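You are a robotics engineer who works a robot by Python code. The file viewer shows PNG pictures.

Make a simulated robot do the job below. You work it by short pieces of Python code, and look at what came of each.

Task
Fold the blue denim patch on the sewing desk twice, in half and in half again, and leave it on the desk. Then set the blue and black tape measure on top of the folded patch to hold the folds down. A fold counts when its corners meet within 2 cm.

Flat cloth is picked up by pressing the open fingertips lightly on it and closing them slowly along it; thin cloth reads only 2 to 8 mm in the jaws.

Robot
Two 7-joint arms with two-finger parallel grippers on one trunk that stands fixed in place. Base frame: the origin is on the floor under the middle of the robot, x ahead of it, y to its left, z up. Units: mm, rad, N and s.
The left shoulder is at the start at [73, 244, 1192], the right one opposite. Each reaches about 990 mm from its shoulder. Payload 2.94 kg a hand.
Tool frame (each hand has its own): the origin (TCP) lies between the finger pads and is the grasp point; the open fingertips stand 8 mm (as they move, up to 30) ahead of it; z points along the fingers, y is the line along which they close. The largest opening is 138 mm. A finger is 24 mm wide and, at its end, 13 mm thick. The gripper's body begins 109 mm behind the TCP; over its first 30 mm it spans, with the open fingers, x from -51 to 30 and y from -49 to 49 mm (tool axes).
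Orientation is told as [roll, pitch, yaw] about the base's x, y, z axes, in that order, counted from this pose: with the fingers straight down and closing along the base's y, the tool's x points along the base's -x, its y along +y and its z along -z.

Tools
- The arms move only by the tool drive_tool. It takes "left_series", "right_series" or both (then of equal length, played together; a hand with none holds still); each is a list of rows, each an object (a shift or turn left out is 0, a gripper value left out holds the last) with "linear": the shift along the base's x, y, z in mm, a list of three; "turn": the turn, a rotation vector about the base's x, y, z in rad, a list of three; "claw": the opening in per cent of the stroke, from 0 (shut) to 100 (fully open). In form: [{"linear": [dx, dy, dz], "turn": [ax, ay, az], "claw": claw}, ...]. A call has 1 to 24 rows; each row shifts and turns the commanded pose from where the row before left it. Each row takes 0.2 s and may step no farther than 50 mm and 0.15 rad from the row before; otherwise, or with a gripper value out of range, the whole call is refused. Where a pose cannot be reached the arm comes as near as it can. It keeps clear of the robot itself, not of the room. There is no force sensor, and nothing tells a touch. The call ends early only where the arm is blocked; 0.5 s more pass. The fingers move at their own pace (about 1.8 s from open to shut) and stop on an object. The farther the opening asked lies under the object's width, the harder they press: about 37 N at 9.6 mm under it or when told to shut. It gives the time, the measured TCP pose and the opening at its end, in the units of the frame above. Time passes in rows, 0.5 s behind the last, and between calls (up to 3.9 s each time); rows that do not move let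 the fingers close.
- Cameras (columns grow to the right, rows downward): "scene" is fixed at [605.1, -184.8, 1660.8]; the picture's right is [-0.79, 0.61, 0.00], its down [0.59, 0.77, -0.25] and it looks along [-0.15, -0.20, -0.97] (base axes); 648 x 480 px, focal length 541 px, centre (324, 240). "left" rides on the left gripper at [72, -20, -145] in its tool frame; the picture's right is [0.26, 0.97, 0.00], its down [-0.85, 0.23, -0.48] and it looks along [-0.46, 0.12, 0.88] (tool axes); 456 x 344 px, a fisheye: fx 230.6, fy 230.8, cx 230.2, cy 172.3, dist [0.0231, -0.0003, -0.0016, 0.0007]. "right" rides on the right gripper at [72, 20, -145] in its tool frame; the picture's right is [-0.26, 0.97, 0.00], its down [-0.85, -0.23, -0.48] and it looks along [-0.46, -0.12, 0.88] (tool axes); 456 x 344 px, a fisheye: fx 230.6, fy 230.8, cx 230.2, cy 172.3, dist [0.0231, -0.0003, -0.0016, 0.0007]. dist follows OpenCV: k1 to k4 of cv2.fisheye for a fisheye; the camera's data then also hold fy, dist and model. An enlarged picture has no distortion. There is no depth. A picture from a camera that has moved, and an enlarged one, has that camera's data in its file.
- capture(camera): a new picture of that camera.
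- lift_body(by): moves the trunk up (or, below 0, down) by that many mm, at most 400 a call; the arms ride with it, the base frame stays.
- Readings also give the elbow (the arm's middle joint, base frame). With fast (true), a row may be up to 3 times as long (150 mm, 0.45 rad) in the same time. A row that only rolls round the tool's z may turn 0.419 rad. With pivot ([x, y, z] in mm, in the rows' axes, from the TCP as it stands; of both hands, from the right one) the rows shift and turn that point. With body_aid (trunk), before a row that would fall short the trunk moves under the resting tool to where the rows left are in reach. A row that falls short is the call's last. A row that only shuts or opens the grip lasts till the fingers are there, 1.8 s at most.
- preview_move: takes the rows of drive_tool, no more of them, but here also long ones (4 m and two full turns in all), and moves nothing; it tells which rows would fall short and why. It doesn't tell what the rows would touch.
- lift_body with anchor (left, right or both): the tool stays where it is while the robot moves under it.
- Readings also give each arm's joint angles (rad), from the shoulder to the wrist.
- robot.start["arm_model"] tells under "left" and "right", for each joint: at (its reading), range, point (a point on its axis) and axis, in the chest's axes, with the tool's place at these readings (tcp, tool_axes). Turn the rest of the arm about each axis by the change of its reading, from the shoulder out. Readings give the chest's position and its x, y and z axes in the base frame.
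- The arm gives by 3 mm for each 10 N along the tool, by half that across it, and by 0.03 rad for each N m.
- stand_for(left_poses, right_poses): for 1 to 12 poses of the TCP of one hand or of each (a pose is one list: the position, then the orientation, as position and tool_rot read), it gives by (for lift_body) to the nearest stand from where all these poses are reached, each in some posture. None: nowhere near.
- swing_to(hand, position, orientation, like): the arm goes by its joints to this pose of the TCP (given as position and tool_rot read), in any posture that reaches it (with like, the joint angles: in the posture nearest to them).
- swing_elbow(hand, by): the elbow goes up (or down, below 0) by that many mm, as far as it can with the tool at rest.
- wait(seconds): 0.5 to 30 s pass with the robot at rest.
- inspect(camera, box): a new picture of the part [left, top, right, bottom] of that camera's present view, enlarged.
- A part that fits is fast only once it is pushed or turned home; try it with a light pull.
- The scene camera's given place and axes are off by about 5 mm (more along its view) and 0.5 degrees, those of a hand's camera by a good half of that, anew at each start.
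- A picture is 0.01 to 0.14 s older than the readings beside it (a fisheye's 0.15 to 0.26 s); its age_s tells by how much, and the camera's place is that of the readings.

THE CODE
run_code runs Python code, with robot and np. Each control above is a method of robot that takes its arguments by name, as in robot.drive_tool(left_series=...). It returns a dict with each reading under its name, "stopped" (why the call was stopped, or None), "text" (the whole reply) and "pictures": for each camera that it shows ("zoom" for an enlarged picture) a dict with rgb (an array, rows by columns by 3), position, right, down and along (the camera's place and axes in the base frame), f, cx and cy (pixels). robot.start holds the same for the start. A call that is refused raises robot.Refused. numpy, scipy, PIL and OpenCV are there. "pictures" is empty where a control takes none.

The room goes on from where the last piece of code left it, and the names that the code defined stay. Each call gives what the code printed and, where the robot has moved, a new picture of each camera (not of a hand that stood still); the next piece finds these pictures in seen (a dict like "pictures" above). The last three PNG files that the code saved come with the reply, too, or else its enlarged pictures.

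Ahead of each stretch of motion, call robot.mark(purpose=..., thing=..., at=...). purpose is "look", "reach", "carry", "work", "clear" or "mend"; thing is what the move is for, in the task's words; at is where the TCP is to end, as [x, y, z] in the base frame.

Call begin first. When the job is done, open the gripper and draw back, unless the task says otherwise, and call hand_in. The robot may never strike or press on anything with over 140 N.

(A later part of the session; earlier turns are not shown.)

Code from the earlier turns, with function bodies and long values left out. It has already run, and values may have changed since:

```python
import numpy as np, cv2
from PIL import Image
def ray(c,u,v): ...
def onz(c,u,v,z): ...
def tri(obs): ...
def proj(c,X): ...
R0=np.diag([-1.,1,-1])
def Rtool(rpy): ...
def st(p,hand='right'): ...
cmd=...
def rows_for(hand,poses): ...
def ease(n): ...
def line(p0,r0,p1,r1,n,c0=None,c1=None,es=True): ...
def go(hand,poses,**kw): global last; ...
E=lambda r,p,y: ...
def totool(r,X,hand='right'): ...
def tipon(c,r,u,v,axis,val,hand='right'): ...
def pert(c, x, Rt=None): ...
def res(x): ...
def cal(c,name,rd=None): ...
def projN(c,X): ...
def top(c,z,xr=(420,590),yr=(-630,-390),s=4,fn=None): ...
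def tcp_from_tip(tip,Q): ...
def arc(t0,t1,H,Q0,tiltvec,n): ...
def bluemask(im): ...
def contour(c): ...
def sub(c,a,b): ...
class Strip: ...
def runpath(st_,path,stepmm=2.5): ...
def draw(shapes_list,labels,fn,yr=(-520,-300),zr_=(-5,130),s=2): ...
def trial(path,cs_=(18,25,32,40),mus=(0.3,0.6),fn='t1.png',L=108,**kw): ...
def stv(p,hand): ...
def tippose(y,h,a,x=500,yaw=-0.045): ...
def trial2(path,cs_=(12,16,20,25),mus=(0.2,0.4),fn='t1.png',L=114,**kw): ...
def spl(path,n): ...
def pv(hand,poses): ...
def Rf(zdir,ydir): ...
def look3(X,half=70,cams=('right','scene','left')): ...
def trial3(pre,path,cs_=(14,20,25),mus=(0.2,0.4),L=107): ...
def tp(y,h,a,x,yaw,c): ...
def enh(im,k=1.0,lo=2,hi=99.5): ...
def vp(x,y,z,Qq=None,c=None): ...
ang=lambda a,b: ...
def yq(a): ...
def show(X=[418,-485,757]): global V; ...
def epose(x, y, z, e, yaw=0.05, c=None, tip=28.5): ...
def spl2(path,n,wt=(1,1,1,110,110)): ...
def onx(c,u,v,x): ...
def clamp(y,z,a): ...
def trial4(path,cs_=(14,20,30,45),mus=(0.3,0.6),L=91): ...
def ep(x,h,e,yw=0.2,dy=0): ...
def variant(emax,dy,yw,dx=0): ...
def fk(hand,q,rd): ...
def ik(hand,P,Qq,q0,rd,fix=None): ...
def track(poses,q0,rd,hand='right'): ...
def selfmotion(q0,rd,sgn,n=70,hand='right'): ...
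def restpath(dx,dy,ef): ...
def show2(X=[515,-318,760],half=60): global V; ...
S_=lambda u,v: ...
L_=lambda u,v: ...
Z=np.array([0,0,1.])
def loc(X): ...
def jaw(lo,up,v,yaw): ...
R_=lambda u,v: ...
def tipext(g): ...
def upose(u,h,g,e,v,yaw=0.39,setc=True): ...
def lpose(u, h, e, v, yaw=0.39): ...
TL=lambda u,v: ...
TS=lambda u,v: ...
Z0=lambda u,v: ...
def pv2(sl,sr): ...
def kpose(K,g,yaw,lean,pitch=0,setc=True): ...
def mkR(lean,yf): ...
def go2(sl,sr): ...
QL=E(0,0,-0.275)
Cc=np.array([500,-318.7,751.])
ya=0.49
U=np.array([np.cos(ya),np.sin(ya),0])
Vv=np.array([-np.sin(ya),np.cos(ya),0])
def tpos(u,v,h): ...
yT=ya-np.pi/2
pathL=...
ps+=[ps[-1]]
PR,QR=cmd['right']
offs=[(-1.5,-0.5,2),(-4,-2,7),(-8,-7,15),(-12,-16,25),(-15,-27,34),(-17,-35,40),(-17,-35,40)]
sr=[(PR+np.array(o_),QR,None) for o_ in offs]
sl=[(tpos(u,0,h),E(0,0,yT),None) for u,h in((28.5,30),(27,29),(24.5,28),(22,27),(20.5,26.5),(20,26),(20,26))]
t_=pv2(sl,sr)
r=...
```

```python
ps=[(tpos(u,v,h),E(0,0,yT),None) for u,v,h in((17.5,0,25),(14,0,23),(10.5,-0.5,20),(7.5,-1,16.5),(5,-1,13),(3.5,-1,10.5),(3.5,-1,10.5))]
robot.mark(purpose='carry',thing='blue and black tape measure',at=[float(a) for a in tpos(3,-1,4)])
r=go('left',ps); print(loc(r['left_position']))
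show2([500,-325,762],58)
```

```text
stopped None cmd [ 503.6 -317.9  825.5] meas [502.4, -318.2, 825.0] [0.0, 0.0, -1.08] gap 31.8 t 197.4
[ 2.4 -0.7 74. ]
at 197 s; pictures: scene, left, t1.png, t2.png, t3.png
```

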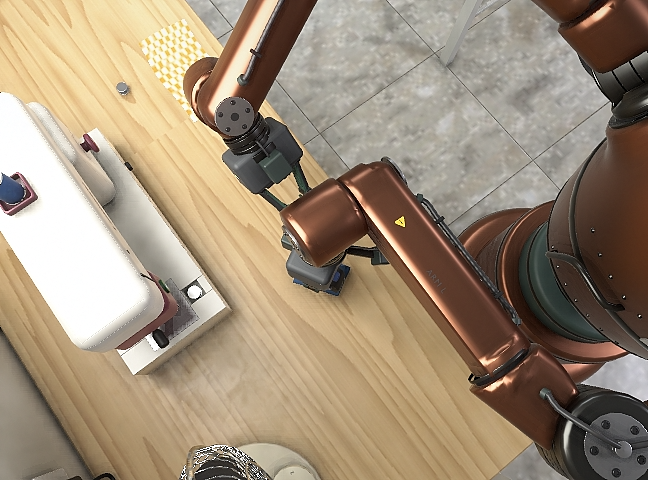

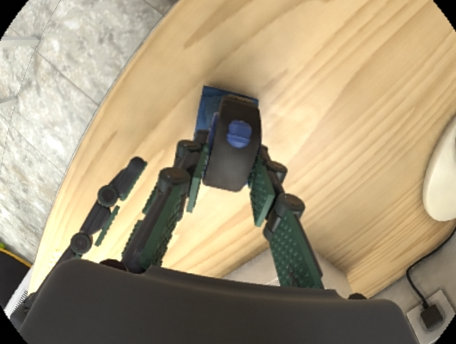

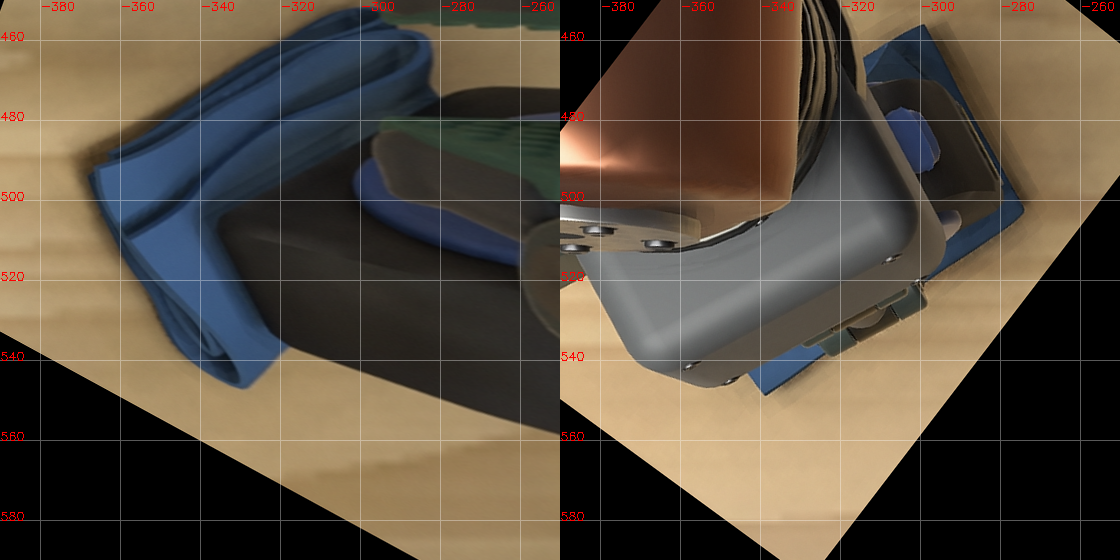

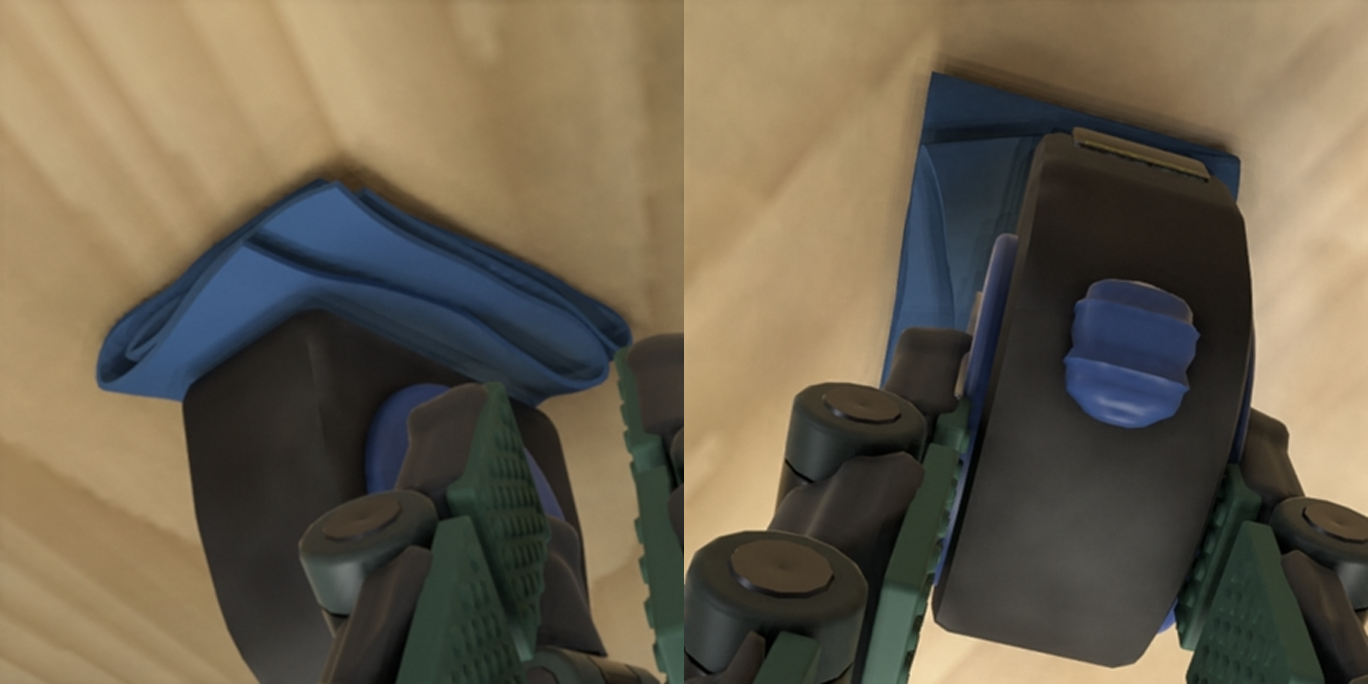

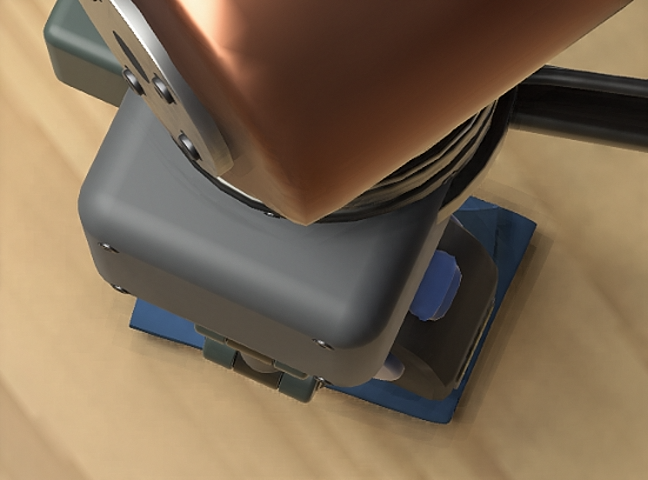

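```python
def corners(d):
    for k_,(a,z_) in d.items(): print(k_,onz(*R_(*a),z_),loc(onz(*R_(*a),z_)))
corners({'outer top':((244,241),759),'inner top':((337,181),756),'outer bot':((322,179),752),'inner bot':((365,188),753.5)})
ps=[(tpos(u,v,h),E(0,0,yT+dy_),None) for u,v,h,dy_ in((2,-0.8,10.3,-0.02),(0,-0.5,10.2,-0.05),(-2,-0.2,10,-0.08),(-3,0,10,-0.1),(-3,0,10,-0.1))]
r=go('left',ps); print(loc(r['left_position']))
show2([500,-325,762],58)
```

```text
outer top [ 508.  -363.5  759. ] [-14.  -43.3   8. ]
inner top [ 491.4 -367.6  756. ] [-30.6 -39.1   5. ]
outer bot [ 494.3 -364.   752. ] [-26.4 -37.2   1. ]
inner bot [ 488.4 -361.1  753.5] [-30.2 -31.9   2.5]
stopped None cmd [ 497.4 -320.1  825. ] meas [495.8, -320.5, 824.7] [-0.001, 0.004, -1.176] gap 31.8 t 198.4
[-4.6  0.4 73.7]
at 198 s; pictures: scene, left, t1.png, t2.png, t3.png
```

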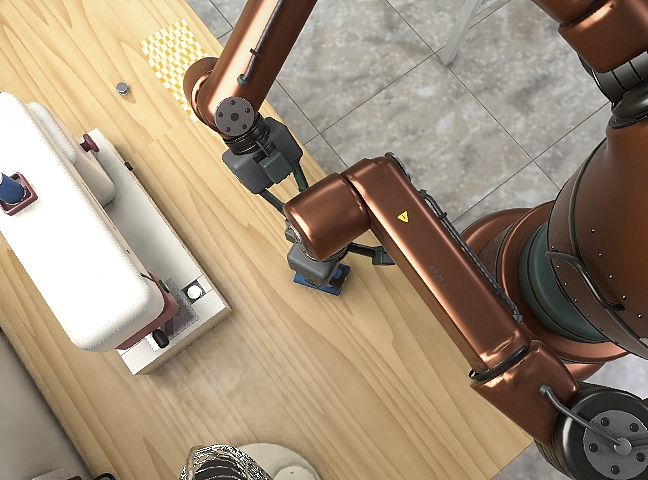

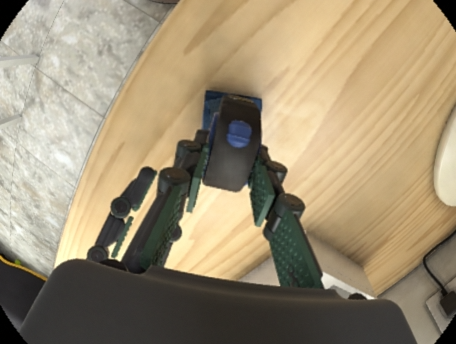

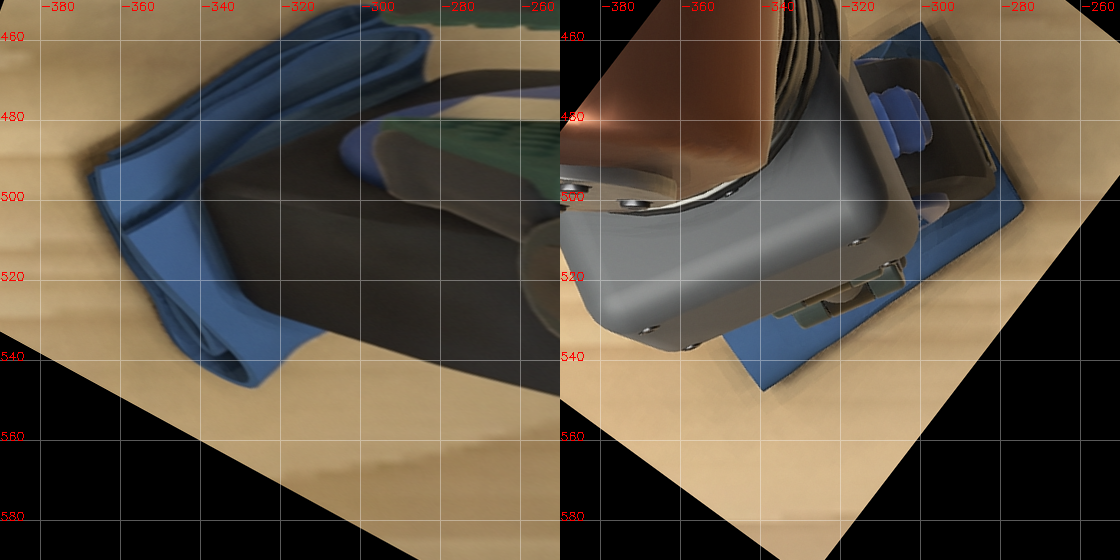

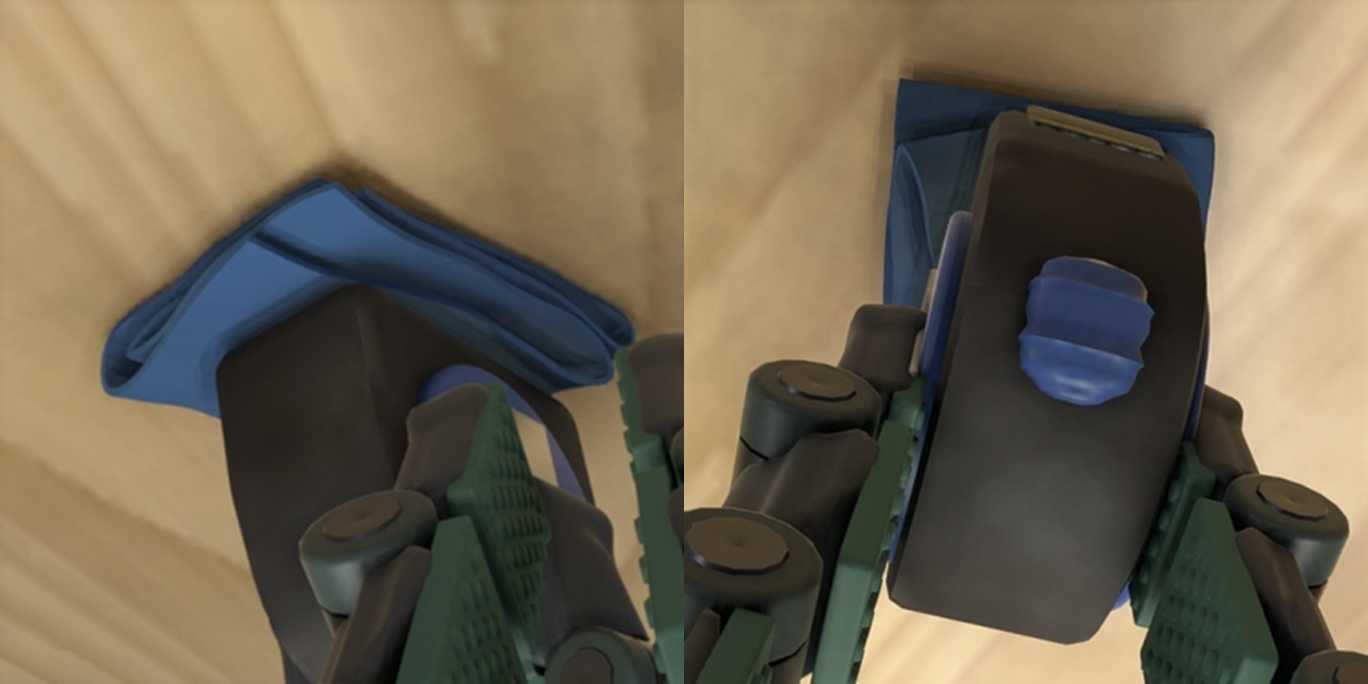

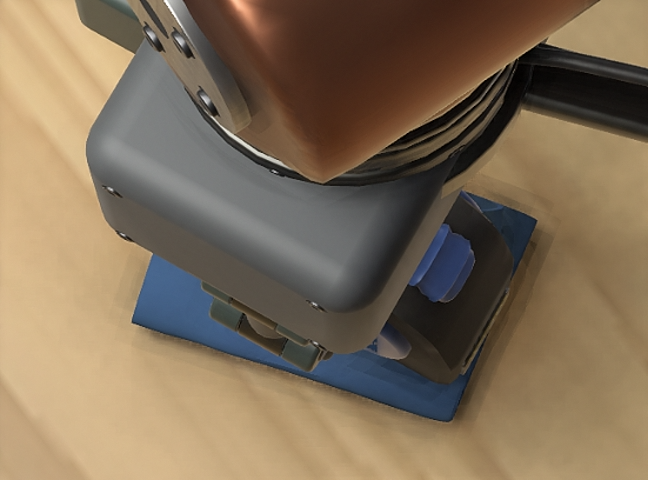

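```python
corners({'outer top':((250,237),759),'inner top':((337,182),756),'outer bot':((322,179),752),'inner bot':((365,188),753.5)})
Kn=loc(cmd['right'][0]+cmd['right'][1].as_matrix()@R0@np.array([12,-7.5,tipext(15)])); print(Kn)
pk=[(*Kn,0.08,0.72),(-26,-50,36,0.25,0.68),(-15,-37,24,0.42,0.64),(-13,-35,15,0.45,0.63),(-14,-35,7.5,0.45,0.63)]
sr=[kpose(p[:3],22,p[3],p[4],0.05,setc=True) for p in spl2(pk,9,wt=(1,1,1))]
sr=[sr[0]]+[p[:2]+(None,) for p in sr[1:]]; sr+=[sr[-1]]
P0L,Q0L=cmd['left']
sl=line(P0L,Q0L,tpos(21.5,3,10.5),E(0,0,yT-0.02),5); sl+=[sl[-1]]*(len(sr)-len(sl))
print(pv2(sl,sr))
pull=[kpose((-14-11*s,-35+2*s,7.5-0.5*s),22,0.45,0.63,0.05,setc=False) for s in ease(5)]
fol=[(tpos(21.5-11*s,3-1*s,10.5-s),E(0,0,yT-0.02),None) for s in ease(5)]
print(pv2(sl+fol,sr+pull))
```

```text
outer top [ 506.9 -364.   759. ] [-15.3 -43.2   8. ]
inner top [ 491.5 -367.3  756. ] [-30.4 -38.9   5. ]
outer bot [ 494.3 -364.   752. ] [-26.4 -37.2   1. ]
inner bot [ 488.4 -361.1  753.5] [-30.2 -31.9   2.5]
[-49.7 -41.8  49. ]
every row is in reach
every row is in reach
at 198 s; pictures: scene
```

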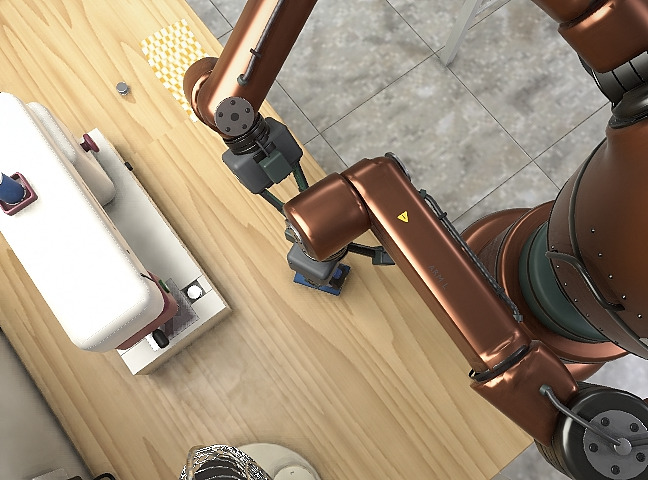

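```python
robot.mark(purpose='mend',thing='blue denim patch',at=[float(a) for a in sr[-1][0]])
r=go2(sl,sr)
print(loc(r['left_position']),loc(np.array(r['right_position'])+Rtool(r['right_tool_rot'])@np.array([12,-11,tipext(22)])))
show2([503,-335,760],55)
```

```text
left cmd [ 517.6 -305.9  825.5] meas [517.0, -306.0, 825.6] [-0.002, 0.004, -1.103] gap 31.8 [1.805, -0.129, -1.204, 1.101, 1.48, -1.607, 0.473]
right cmd [ 499.  -367.3  790.1] meas [499.0, -364.6, 789.5] [0.06, -0.63, 1.985] gap 22.4 [-1.143, 2.426, 0.862, 1.569, 2.721, -1.187, -1.983]
stopped None 200.9
[21.   3.2 74.6] [-12.7 -32.6   6.9]
at 201 s; pictures: scene, right, left, t1.png, t2.png, t3.png
```

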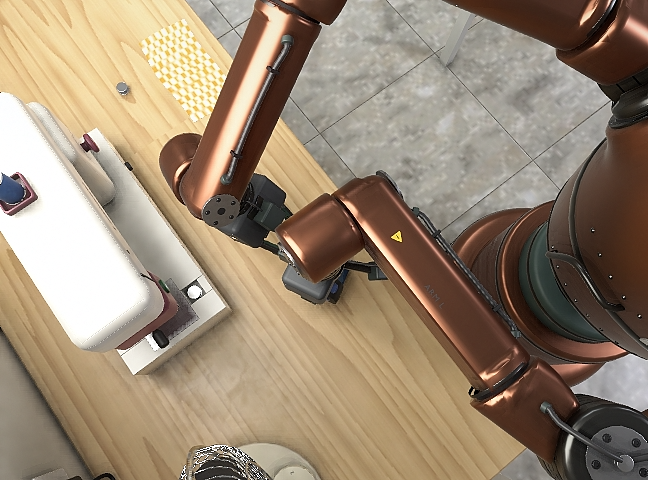

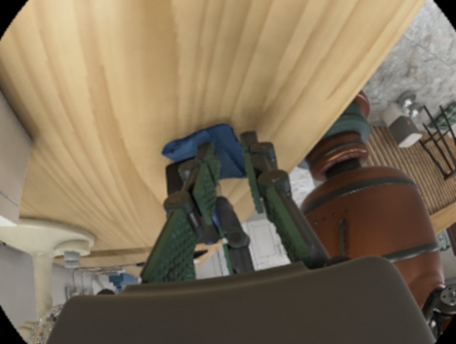

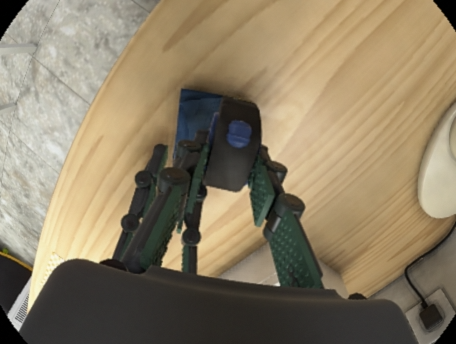

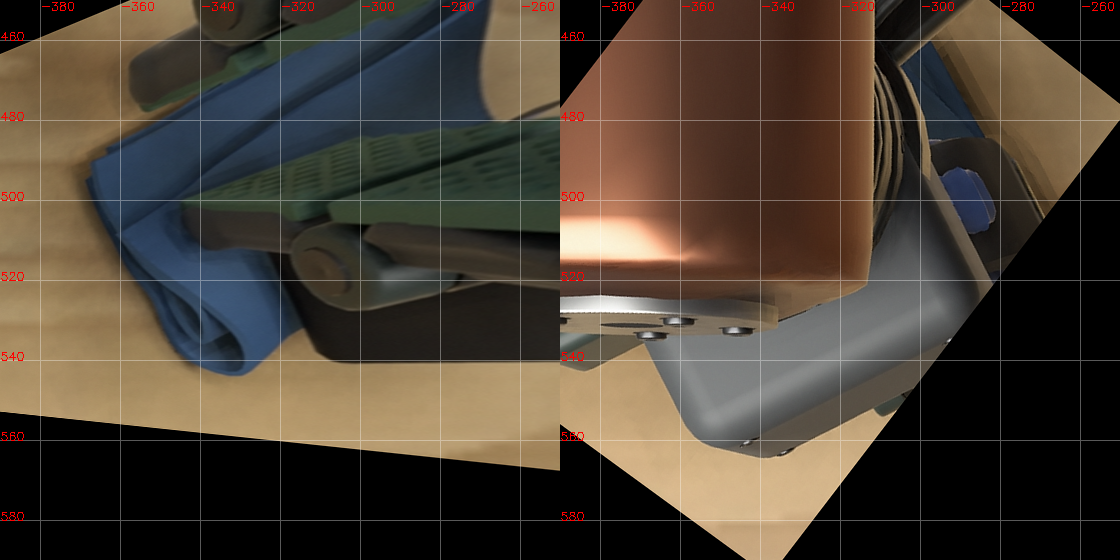

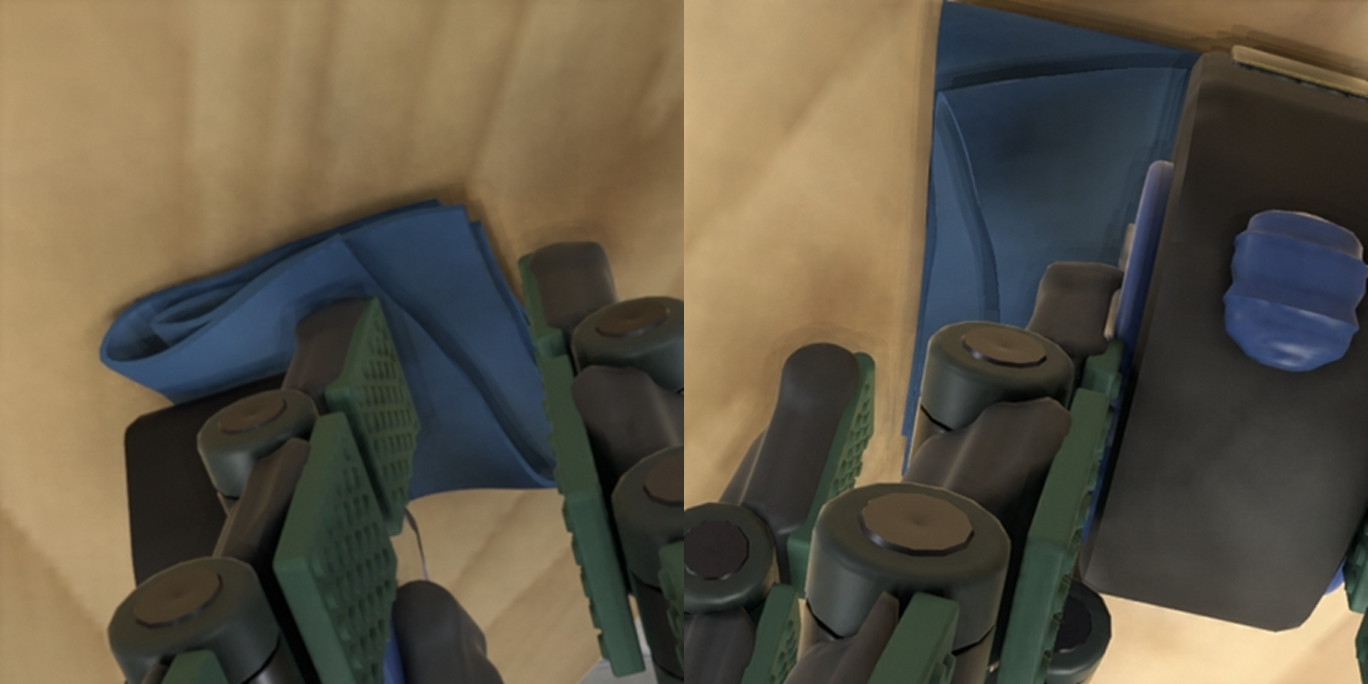

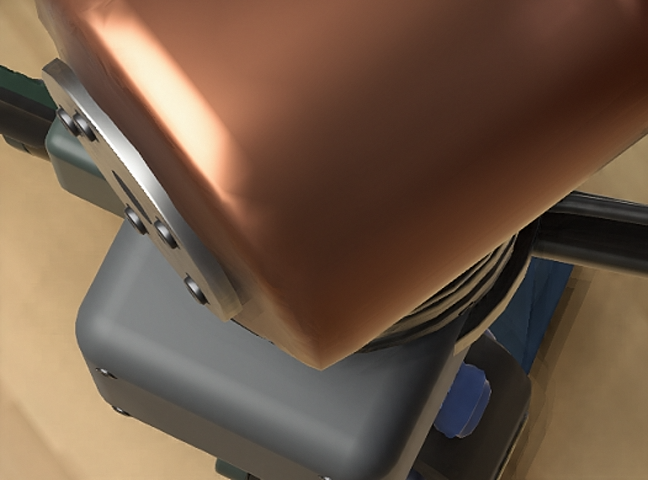

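```python
pull=[kpose((-14-12.5*s,-35+1.5*s,7.5),22,0.45,0.63,0.05,setc=False) for s in ease(6)]; pull+=[pull[-1]]
fol=[(tpos(21.5-12*s,3-1*s,10.5),E(0,0,yT-0.02),None) for s in ease(6)]; fol+=[fol[-1]]
robot.mark(purpose='mend',thing='blue denim patch',at=[float(a) for a in pull[-1][0]])
r=go2(fol,pull)
print(loc(r['left_position']),loc(np.array(r['right_position'])+Rtool(r['right_tool_rot'])@np.array([12,-11,tipext(22)])))
show2([500,-338,760],55)
```

```text
left cmd [ 507.4 -312.5  825.5] meas [506.7, -312.2, 826.7] [-0.002, 0.002, -1.105] gap 31.8 [1.808, -0.141, -1.201, 1.108, 1.477, -1.609, 0.492]
right cmd [ 487.3 -371.9  790.1] meas [488.4, -369.7, 789.7] [0.06, -0.626, 1.984] gap 22.4 [-1.127, 2.395, 0.85, 1.607, 2.705, -1.176, -1.977]
stopped None 202.4
[ 9.   2.6 75.7] [-24.4 -32.2   7.1]
at 202 s; pictures: scene, right, left, t1.png, t2.png, t3.png
```

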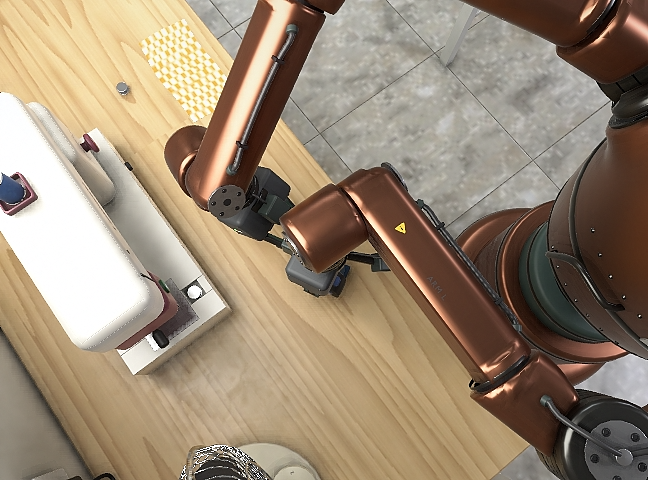

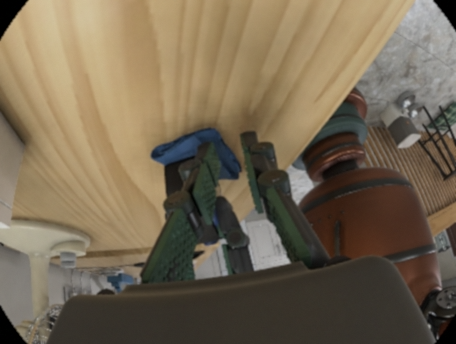

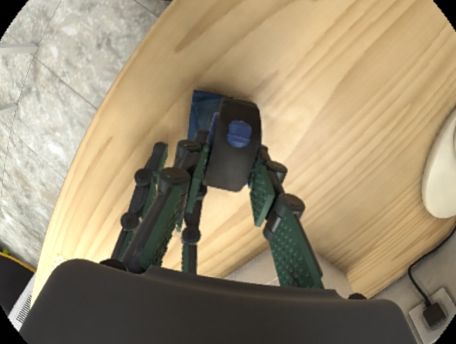

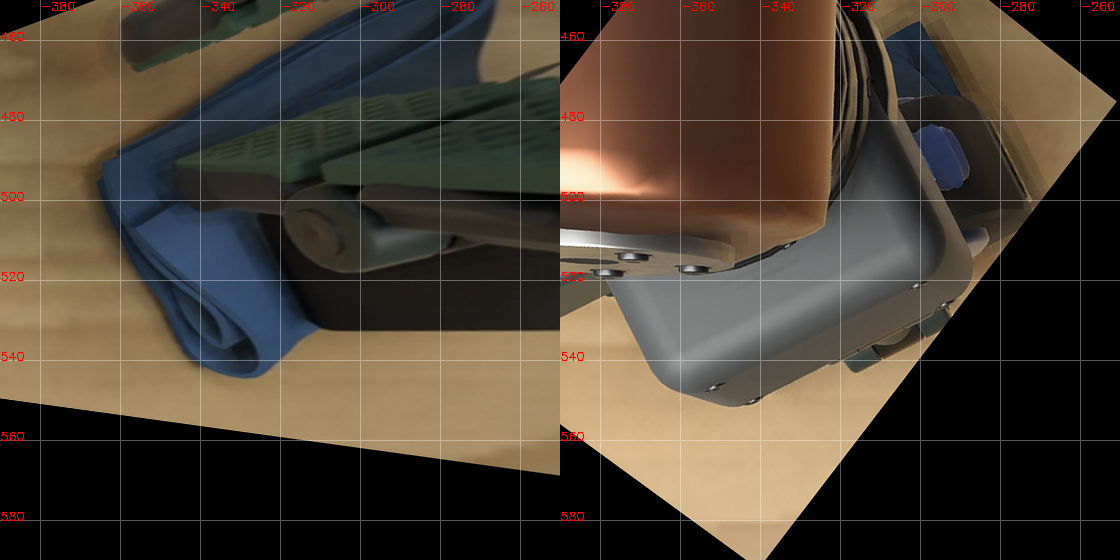

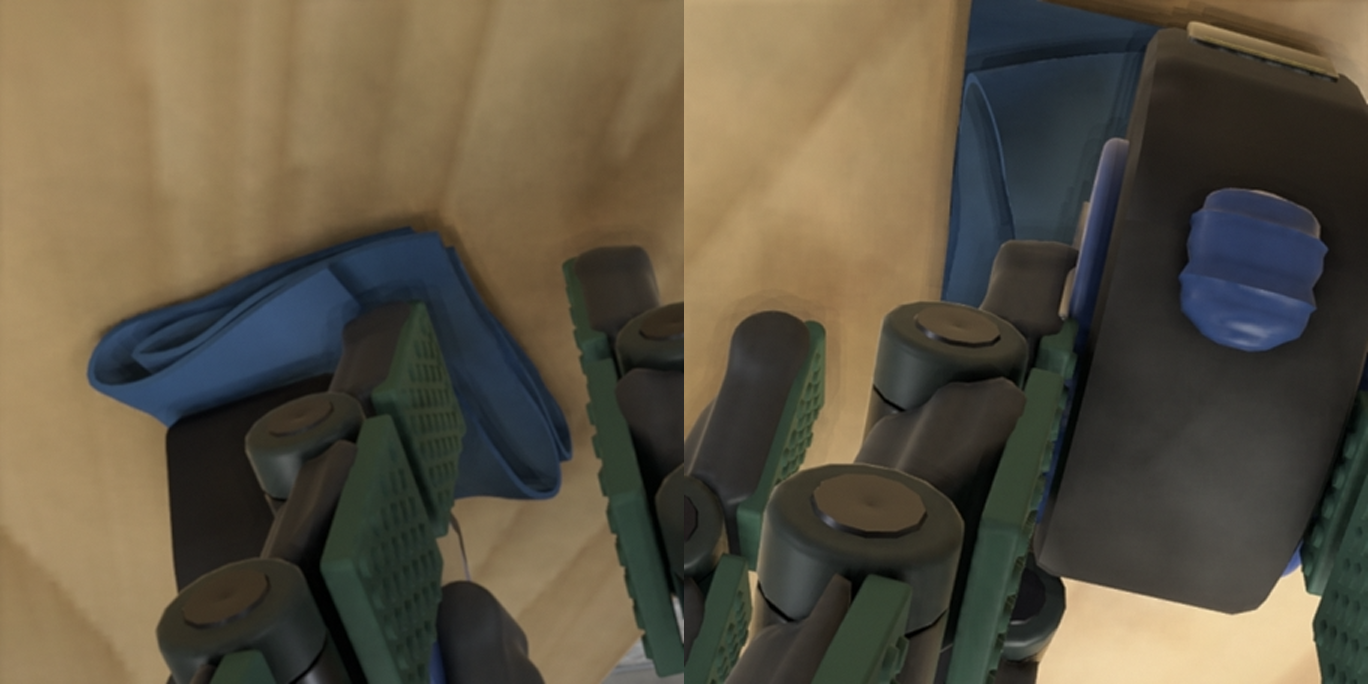

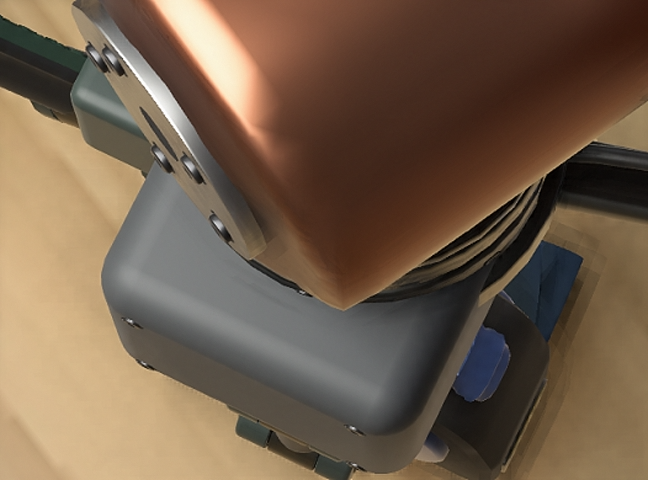

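```python
corners({'outer top':((328,265),758),'inner top':((437,232),756),'outer bot':((410,227),752),'inner bot':((452,247),753.5)})
KK=[(-24,-33.5,9),(-19,-33,10),(-14,-32.5,9.5),(-12.5,-32.5,7.3),(-12.5,-32.5,7),(-12.5,-32.5,7),(-12.5,-32.5,7)]+[(-12.5-13*s,-32.5+1*s,7) for s in ease(6)]
TT=[(12.5,2,10.5),(17.5,2,10.5),(22,2,10.5),(23.5,2,11),(23.5,2,15),(23.5,2,21),(23.5,2,24)]+[(23.5-13*s,2,24) for s in ease(6)]
sr=[kpose(k_,22,0.45,0.63,0.05,setc=False) for k_ in KK]; sr+=[sr[-1]]
sl=[(tpos(*t__),E(0,0,yT-0.02),None) for t__ in TT]; sl+=[sl[-1]]
t_=pv2(sl,sr);print(t_)
if t_.startswith('every'):
    robot.mark(purpose='mend',thing='blue denim patch',at=[float(a) for a in sr[-1][0]])
    r=go2(sl,sr)
    print(loc(r['left_position']),loc(np.array(r['right_position'])+Rtool(r['right_tool_rot'])@np.array([12,-11,tipext(22)])))
    show2([500,-338,760],55)
```

```text
outer top [ 507.5 -360.8  758. ] [-13.2 -40.6   7. ]
inner top [ 491.1 -365.6  756. ] [-30.  -37.2   5. ]
outer bot [ 494.1 -362.   752. ] [-25.6 -35.4   1. ]
inner bot [ 487.  -358.7  753.5] [-30.3 -29.2   2.5]
every row is in reach
left cmd [ 508.3 -312.   839. ] meas [508.2, -312.9, 839.2] [0.002, 0.005, -1.102] gap 31.8 [1.838, -0.134, -1.197, 1.108, 1.504, -1.614, 0.496]
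right cmd [ 487.2 -369.7  789.6] meas [488.5, -368.0, 790.4] [0.061, -0.63, 1.983] gap 22.2 [-1.115, 2.402, 0.834, 1.613, 2.714, -1.169, -1.979]
stopped None 205.4
[10.   1.3 88.2] [-23.6 -30.6   7.8]
at 205 s; pictures: scene, left, t1.png, t2.png, t3.png
```

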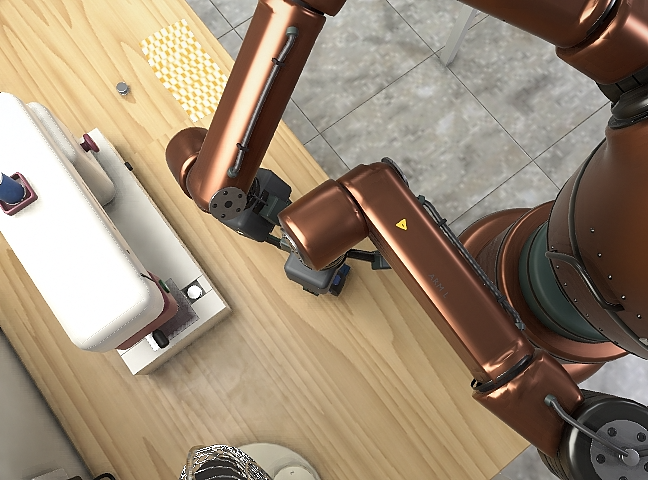

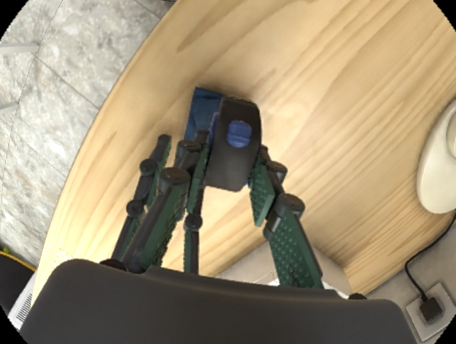

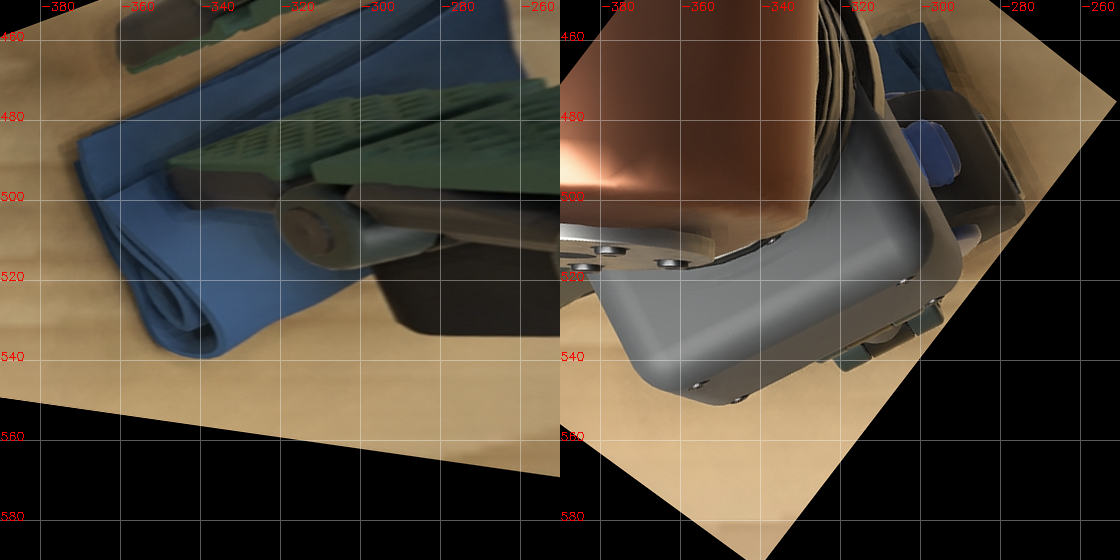

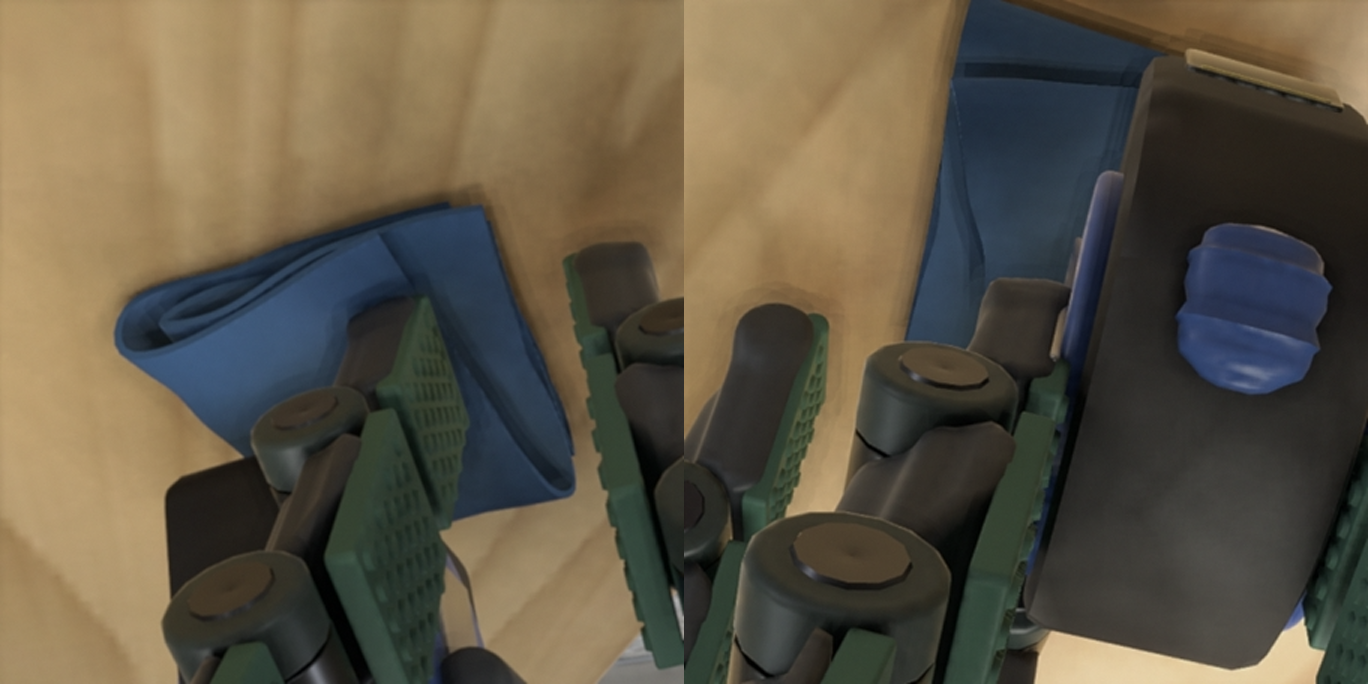

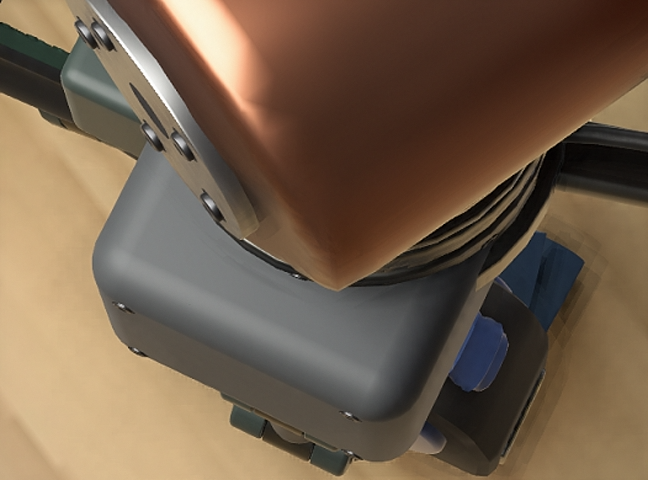

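```python
corners({'outer top':((379,233),758),'inner top':((483,205),755.5),'outer bot':((447,203),751.5)})
A=look3([492,-366,755],22,cams=('right',))
Image.fromarray(enh(A['right']['rgb'],2)).save('t1.png')
```

```text
outer top [ 500.8 -368.3  758. ] [-22.6 -44.1   7. ]
inner top [ 485.  -371.3  755.5] [-37.9 -39.3   4.5]
outer bot [ 489.1 -367.1  751.5] [-32.4 -37.6   0.5]
at 205 s; pictures: t1.png
```

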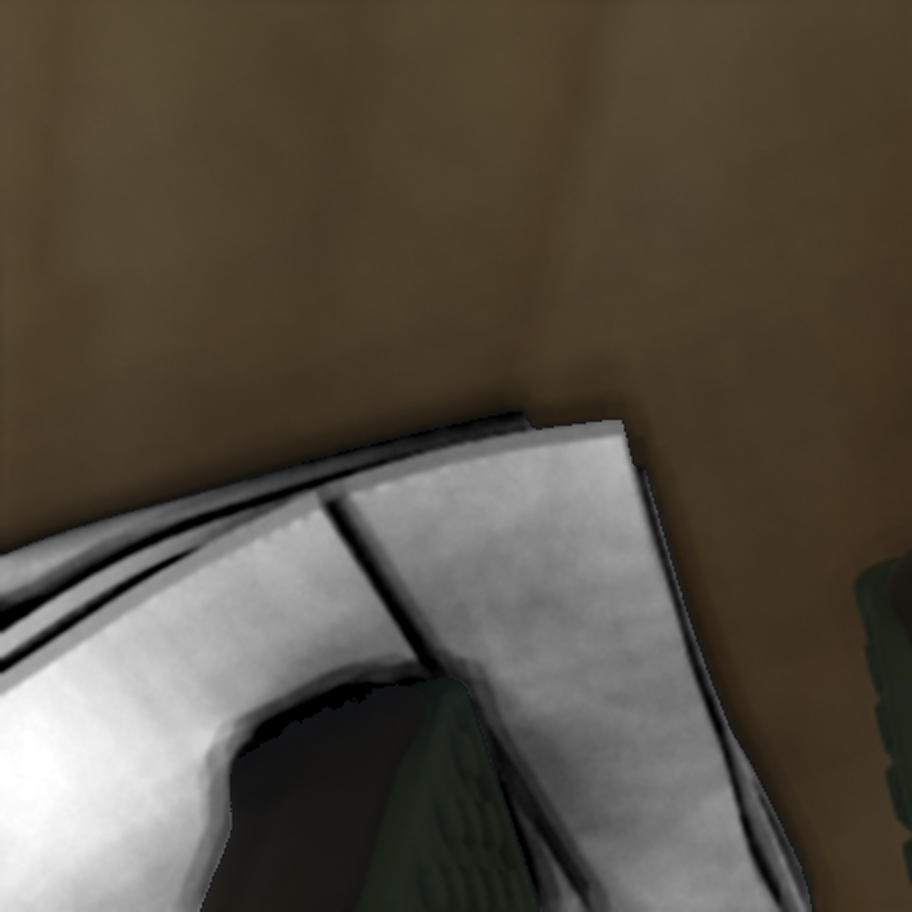

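```python
KK=[(-25.5,-31.5,8.8),(-26,-31.4,10)]+[(-26-8*s,-31.4+2.5*s,10) for s in ease(5)]
TT=[(10.5,2,25),(10.3,2,26)]+[(10.3-8*s,2+1*s,26) for s in ease(5)]
sr=[kpose(k_,22,0.45,0.63,0.05,setc=False) for k_ in KK]; sr+=[sr[-1]]
sl=[(tpos(*t__),E(0,0,yT-0.02),None) for t__ in TT]; sl+=[sl[-1]]
t_=pv2(sl,sr);print(t_)
if t_.startswith('every'):
    robot.mark(purpose='mend',thing='blue denim patch',at=[float(a) for a in sr[-1][0]])
    r=go2(sl,sr)
    print(loc(r['left_position']),loc(np.array(r['right_position'])+Rtool(r['right_tool_rot'])@np.array([12,-11,tipext(22)])))
    show2([497,-340,760],55)
    A=look3([490,-366,755],22,cams=('right',)); Image.fromarray(enh(A['right']['rgb'],1.5)).save('t3.png')
```

```text
every row is in reach
left cmd [ 500.6 -315.   841. ] meas [500.8, -312.7, 841.4] [0.002, 0.005, -1.102] gap 31.8 [1.84, -0.136, -1.194, 1.127, 1.504, -1.62, 0.517]
right cmd [ 478.5 -371.4  792.6] meas [479.8, -369.6, 793.7] [0.059, -0.628, 1.984] gap 22.2 [-1.091, 2.372, 0.824, 1.651, 2.698, -1.164, -1.967]
stopped None 207.1
[ 3.5  4.9 90.4] [-32.  -28.   11.1]
at 207 s; pictures: scene, right, left, t1.png, t2.png, t3.png
```

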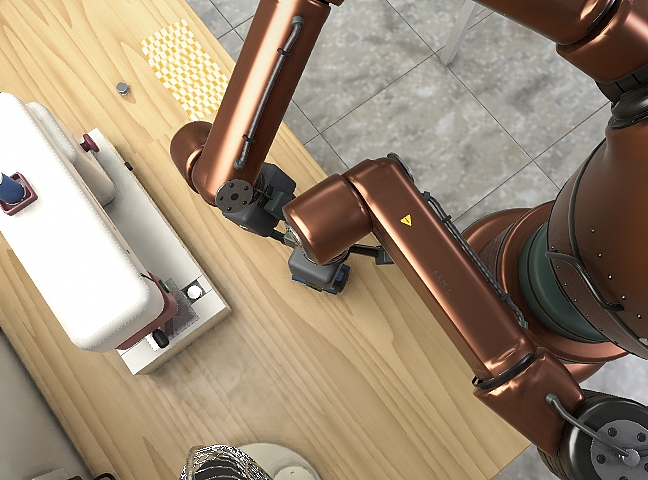

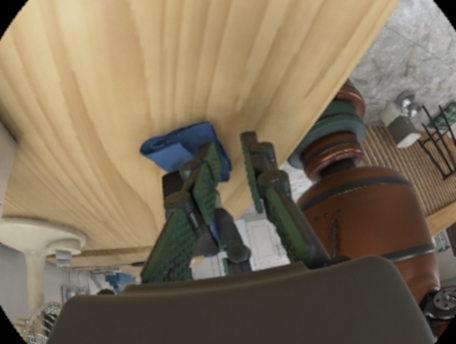

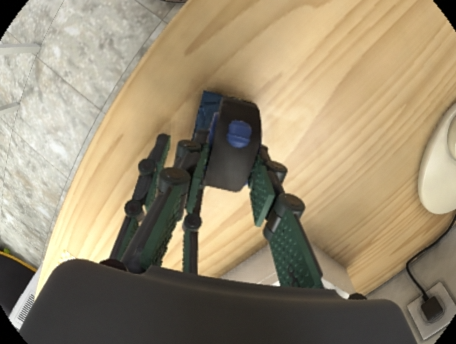

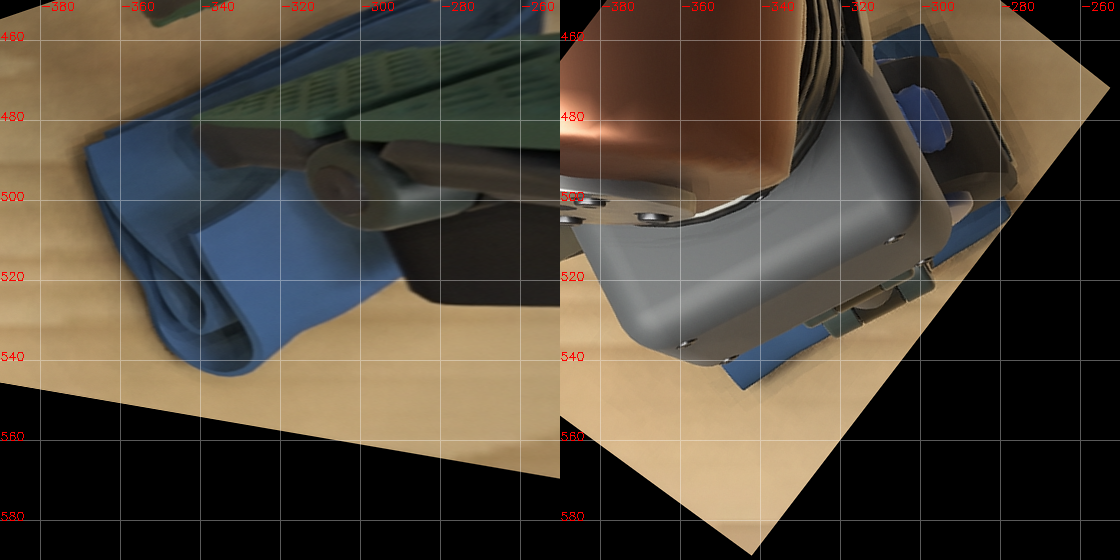

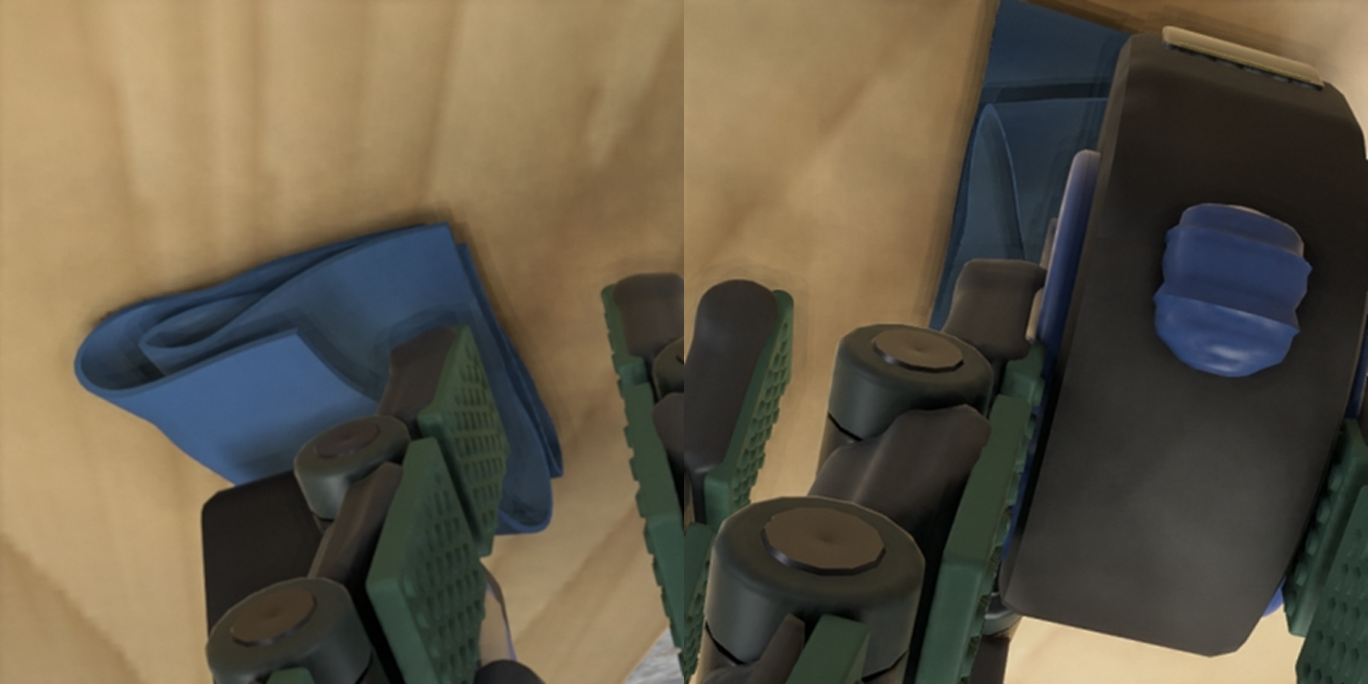

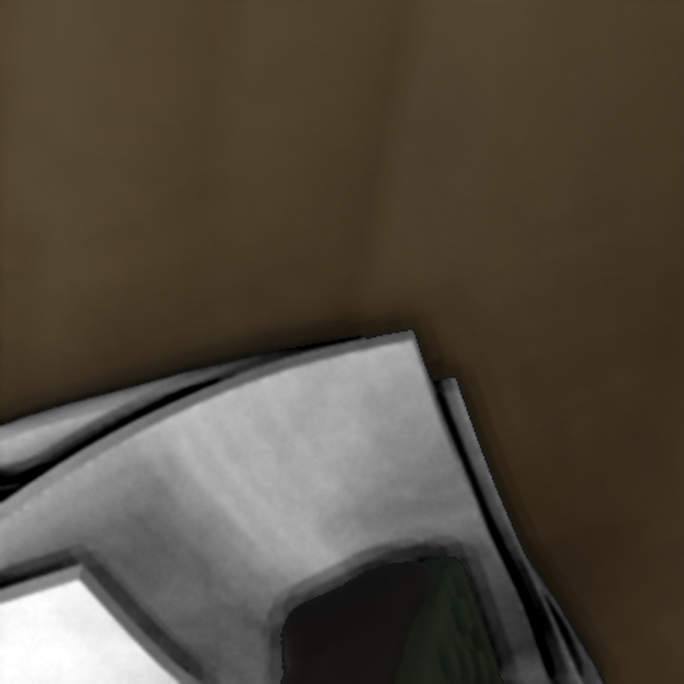

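```python
KK=[(-37,-31,14),(-39,-33,21),(-38,-33,26),(-33,-31,27),(-25,-27,26),(-18,-24,21),(-16,-23,14),(-16,-23,9),(-16,-23,8.2)]
TT=[(3.5,3,24),(7,3.5,19),(13,4,13.5),(20,4,11),(23.5,4,10.5),(23.5,4,10.5),(23.5,4,10.5),(23.5,4,10.5),(23.5,4,10.5)]
sr=[kpose(k_,22,0.45,0.63,0.03,setc=False) for k_ in KK]; sr+=[sr[-1]]
sl=[(tpos(*t__),E(0,0,yT-0.02),None) for t__ in TT]; sl+=[sl[-1]]
t_=pv2(sl,sr);print(t_)
def rep():
    print(loc(r['left_position']),loc(np.array(r['right_position'])+Rtool(r['right_tool_rot'])@np.array([12,-11,tipext(22)])))
    show2([497,-340,760],55)
if t_.startswith('every'):
    robot.mark(purpose='mend',thing='blue denim patch',at=[float(a) for a in sr[-1][0]])
    r=go2(sl,sr); rep()
```

```text
every row is in reach
left cmd [ 518.9 -304.1  825.5] meas [518.4, -302.8, 827.7] [0.002, -0.002, -1.104] gap 31.8 [1.806, -0.113, -1.211, 1.122, 1.484, -1.599, 0.48]
right cmd [ 491.1 -358.   790.6] meas [491.8, -354.4, 791.1] [0.038, -0.634, 1.998] gap 22.2 [-1.112, 2.402, 0.85, 1.635, 2.716, -1.143, -1.967]
stopped None 209.5
[23.7  5.4 76.7] [-13.7 -20.1   8.7]
at 209 s; pictures: scene, right, left, t1.png, t2.png, t3.png
```

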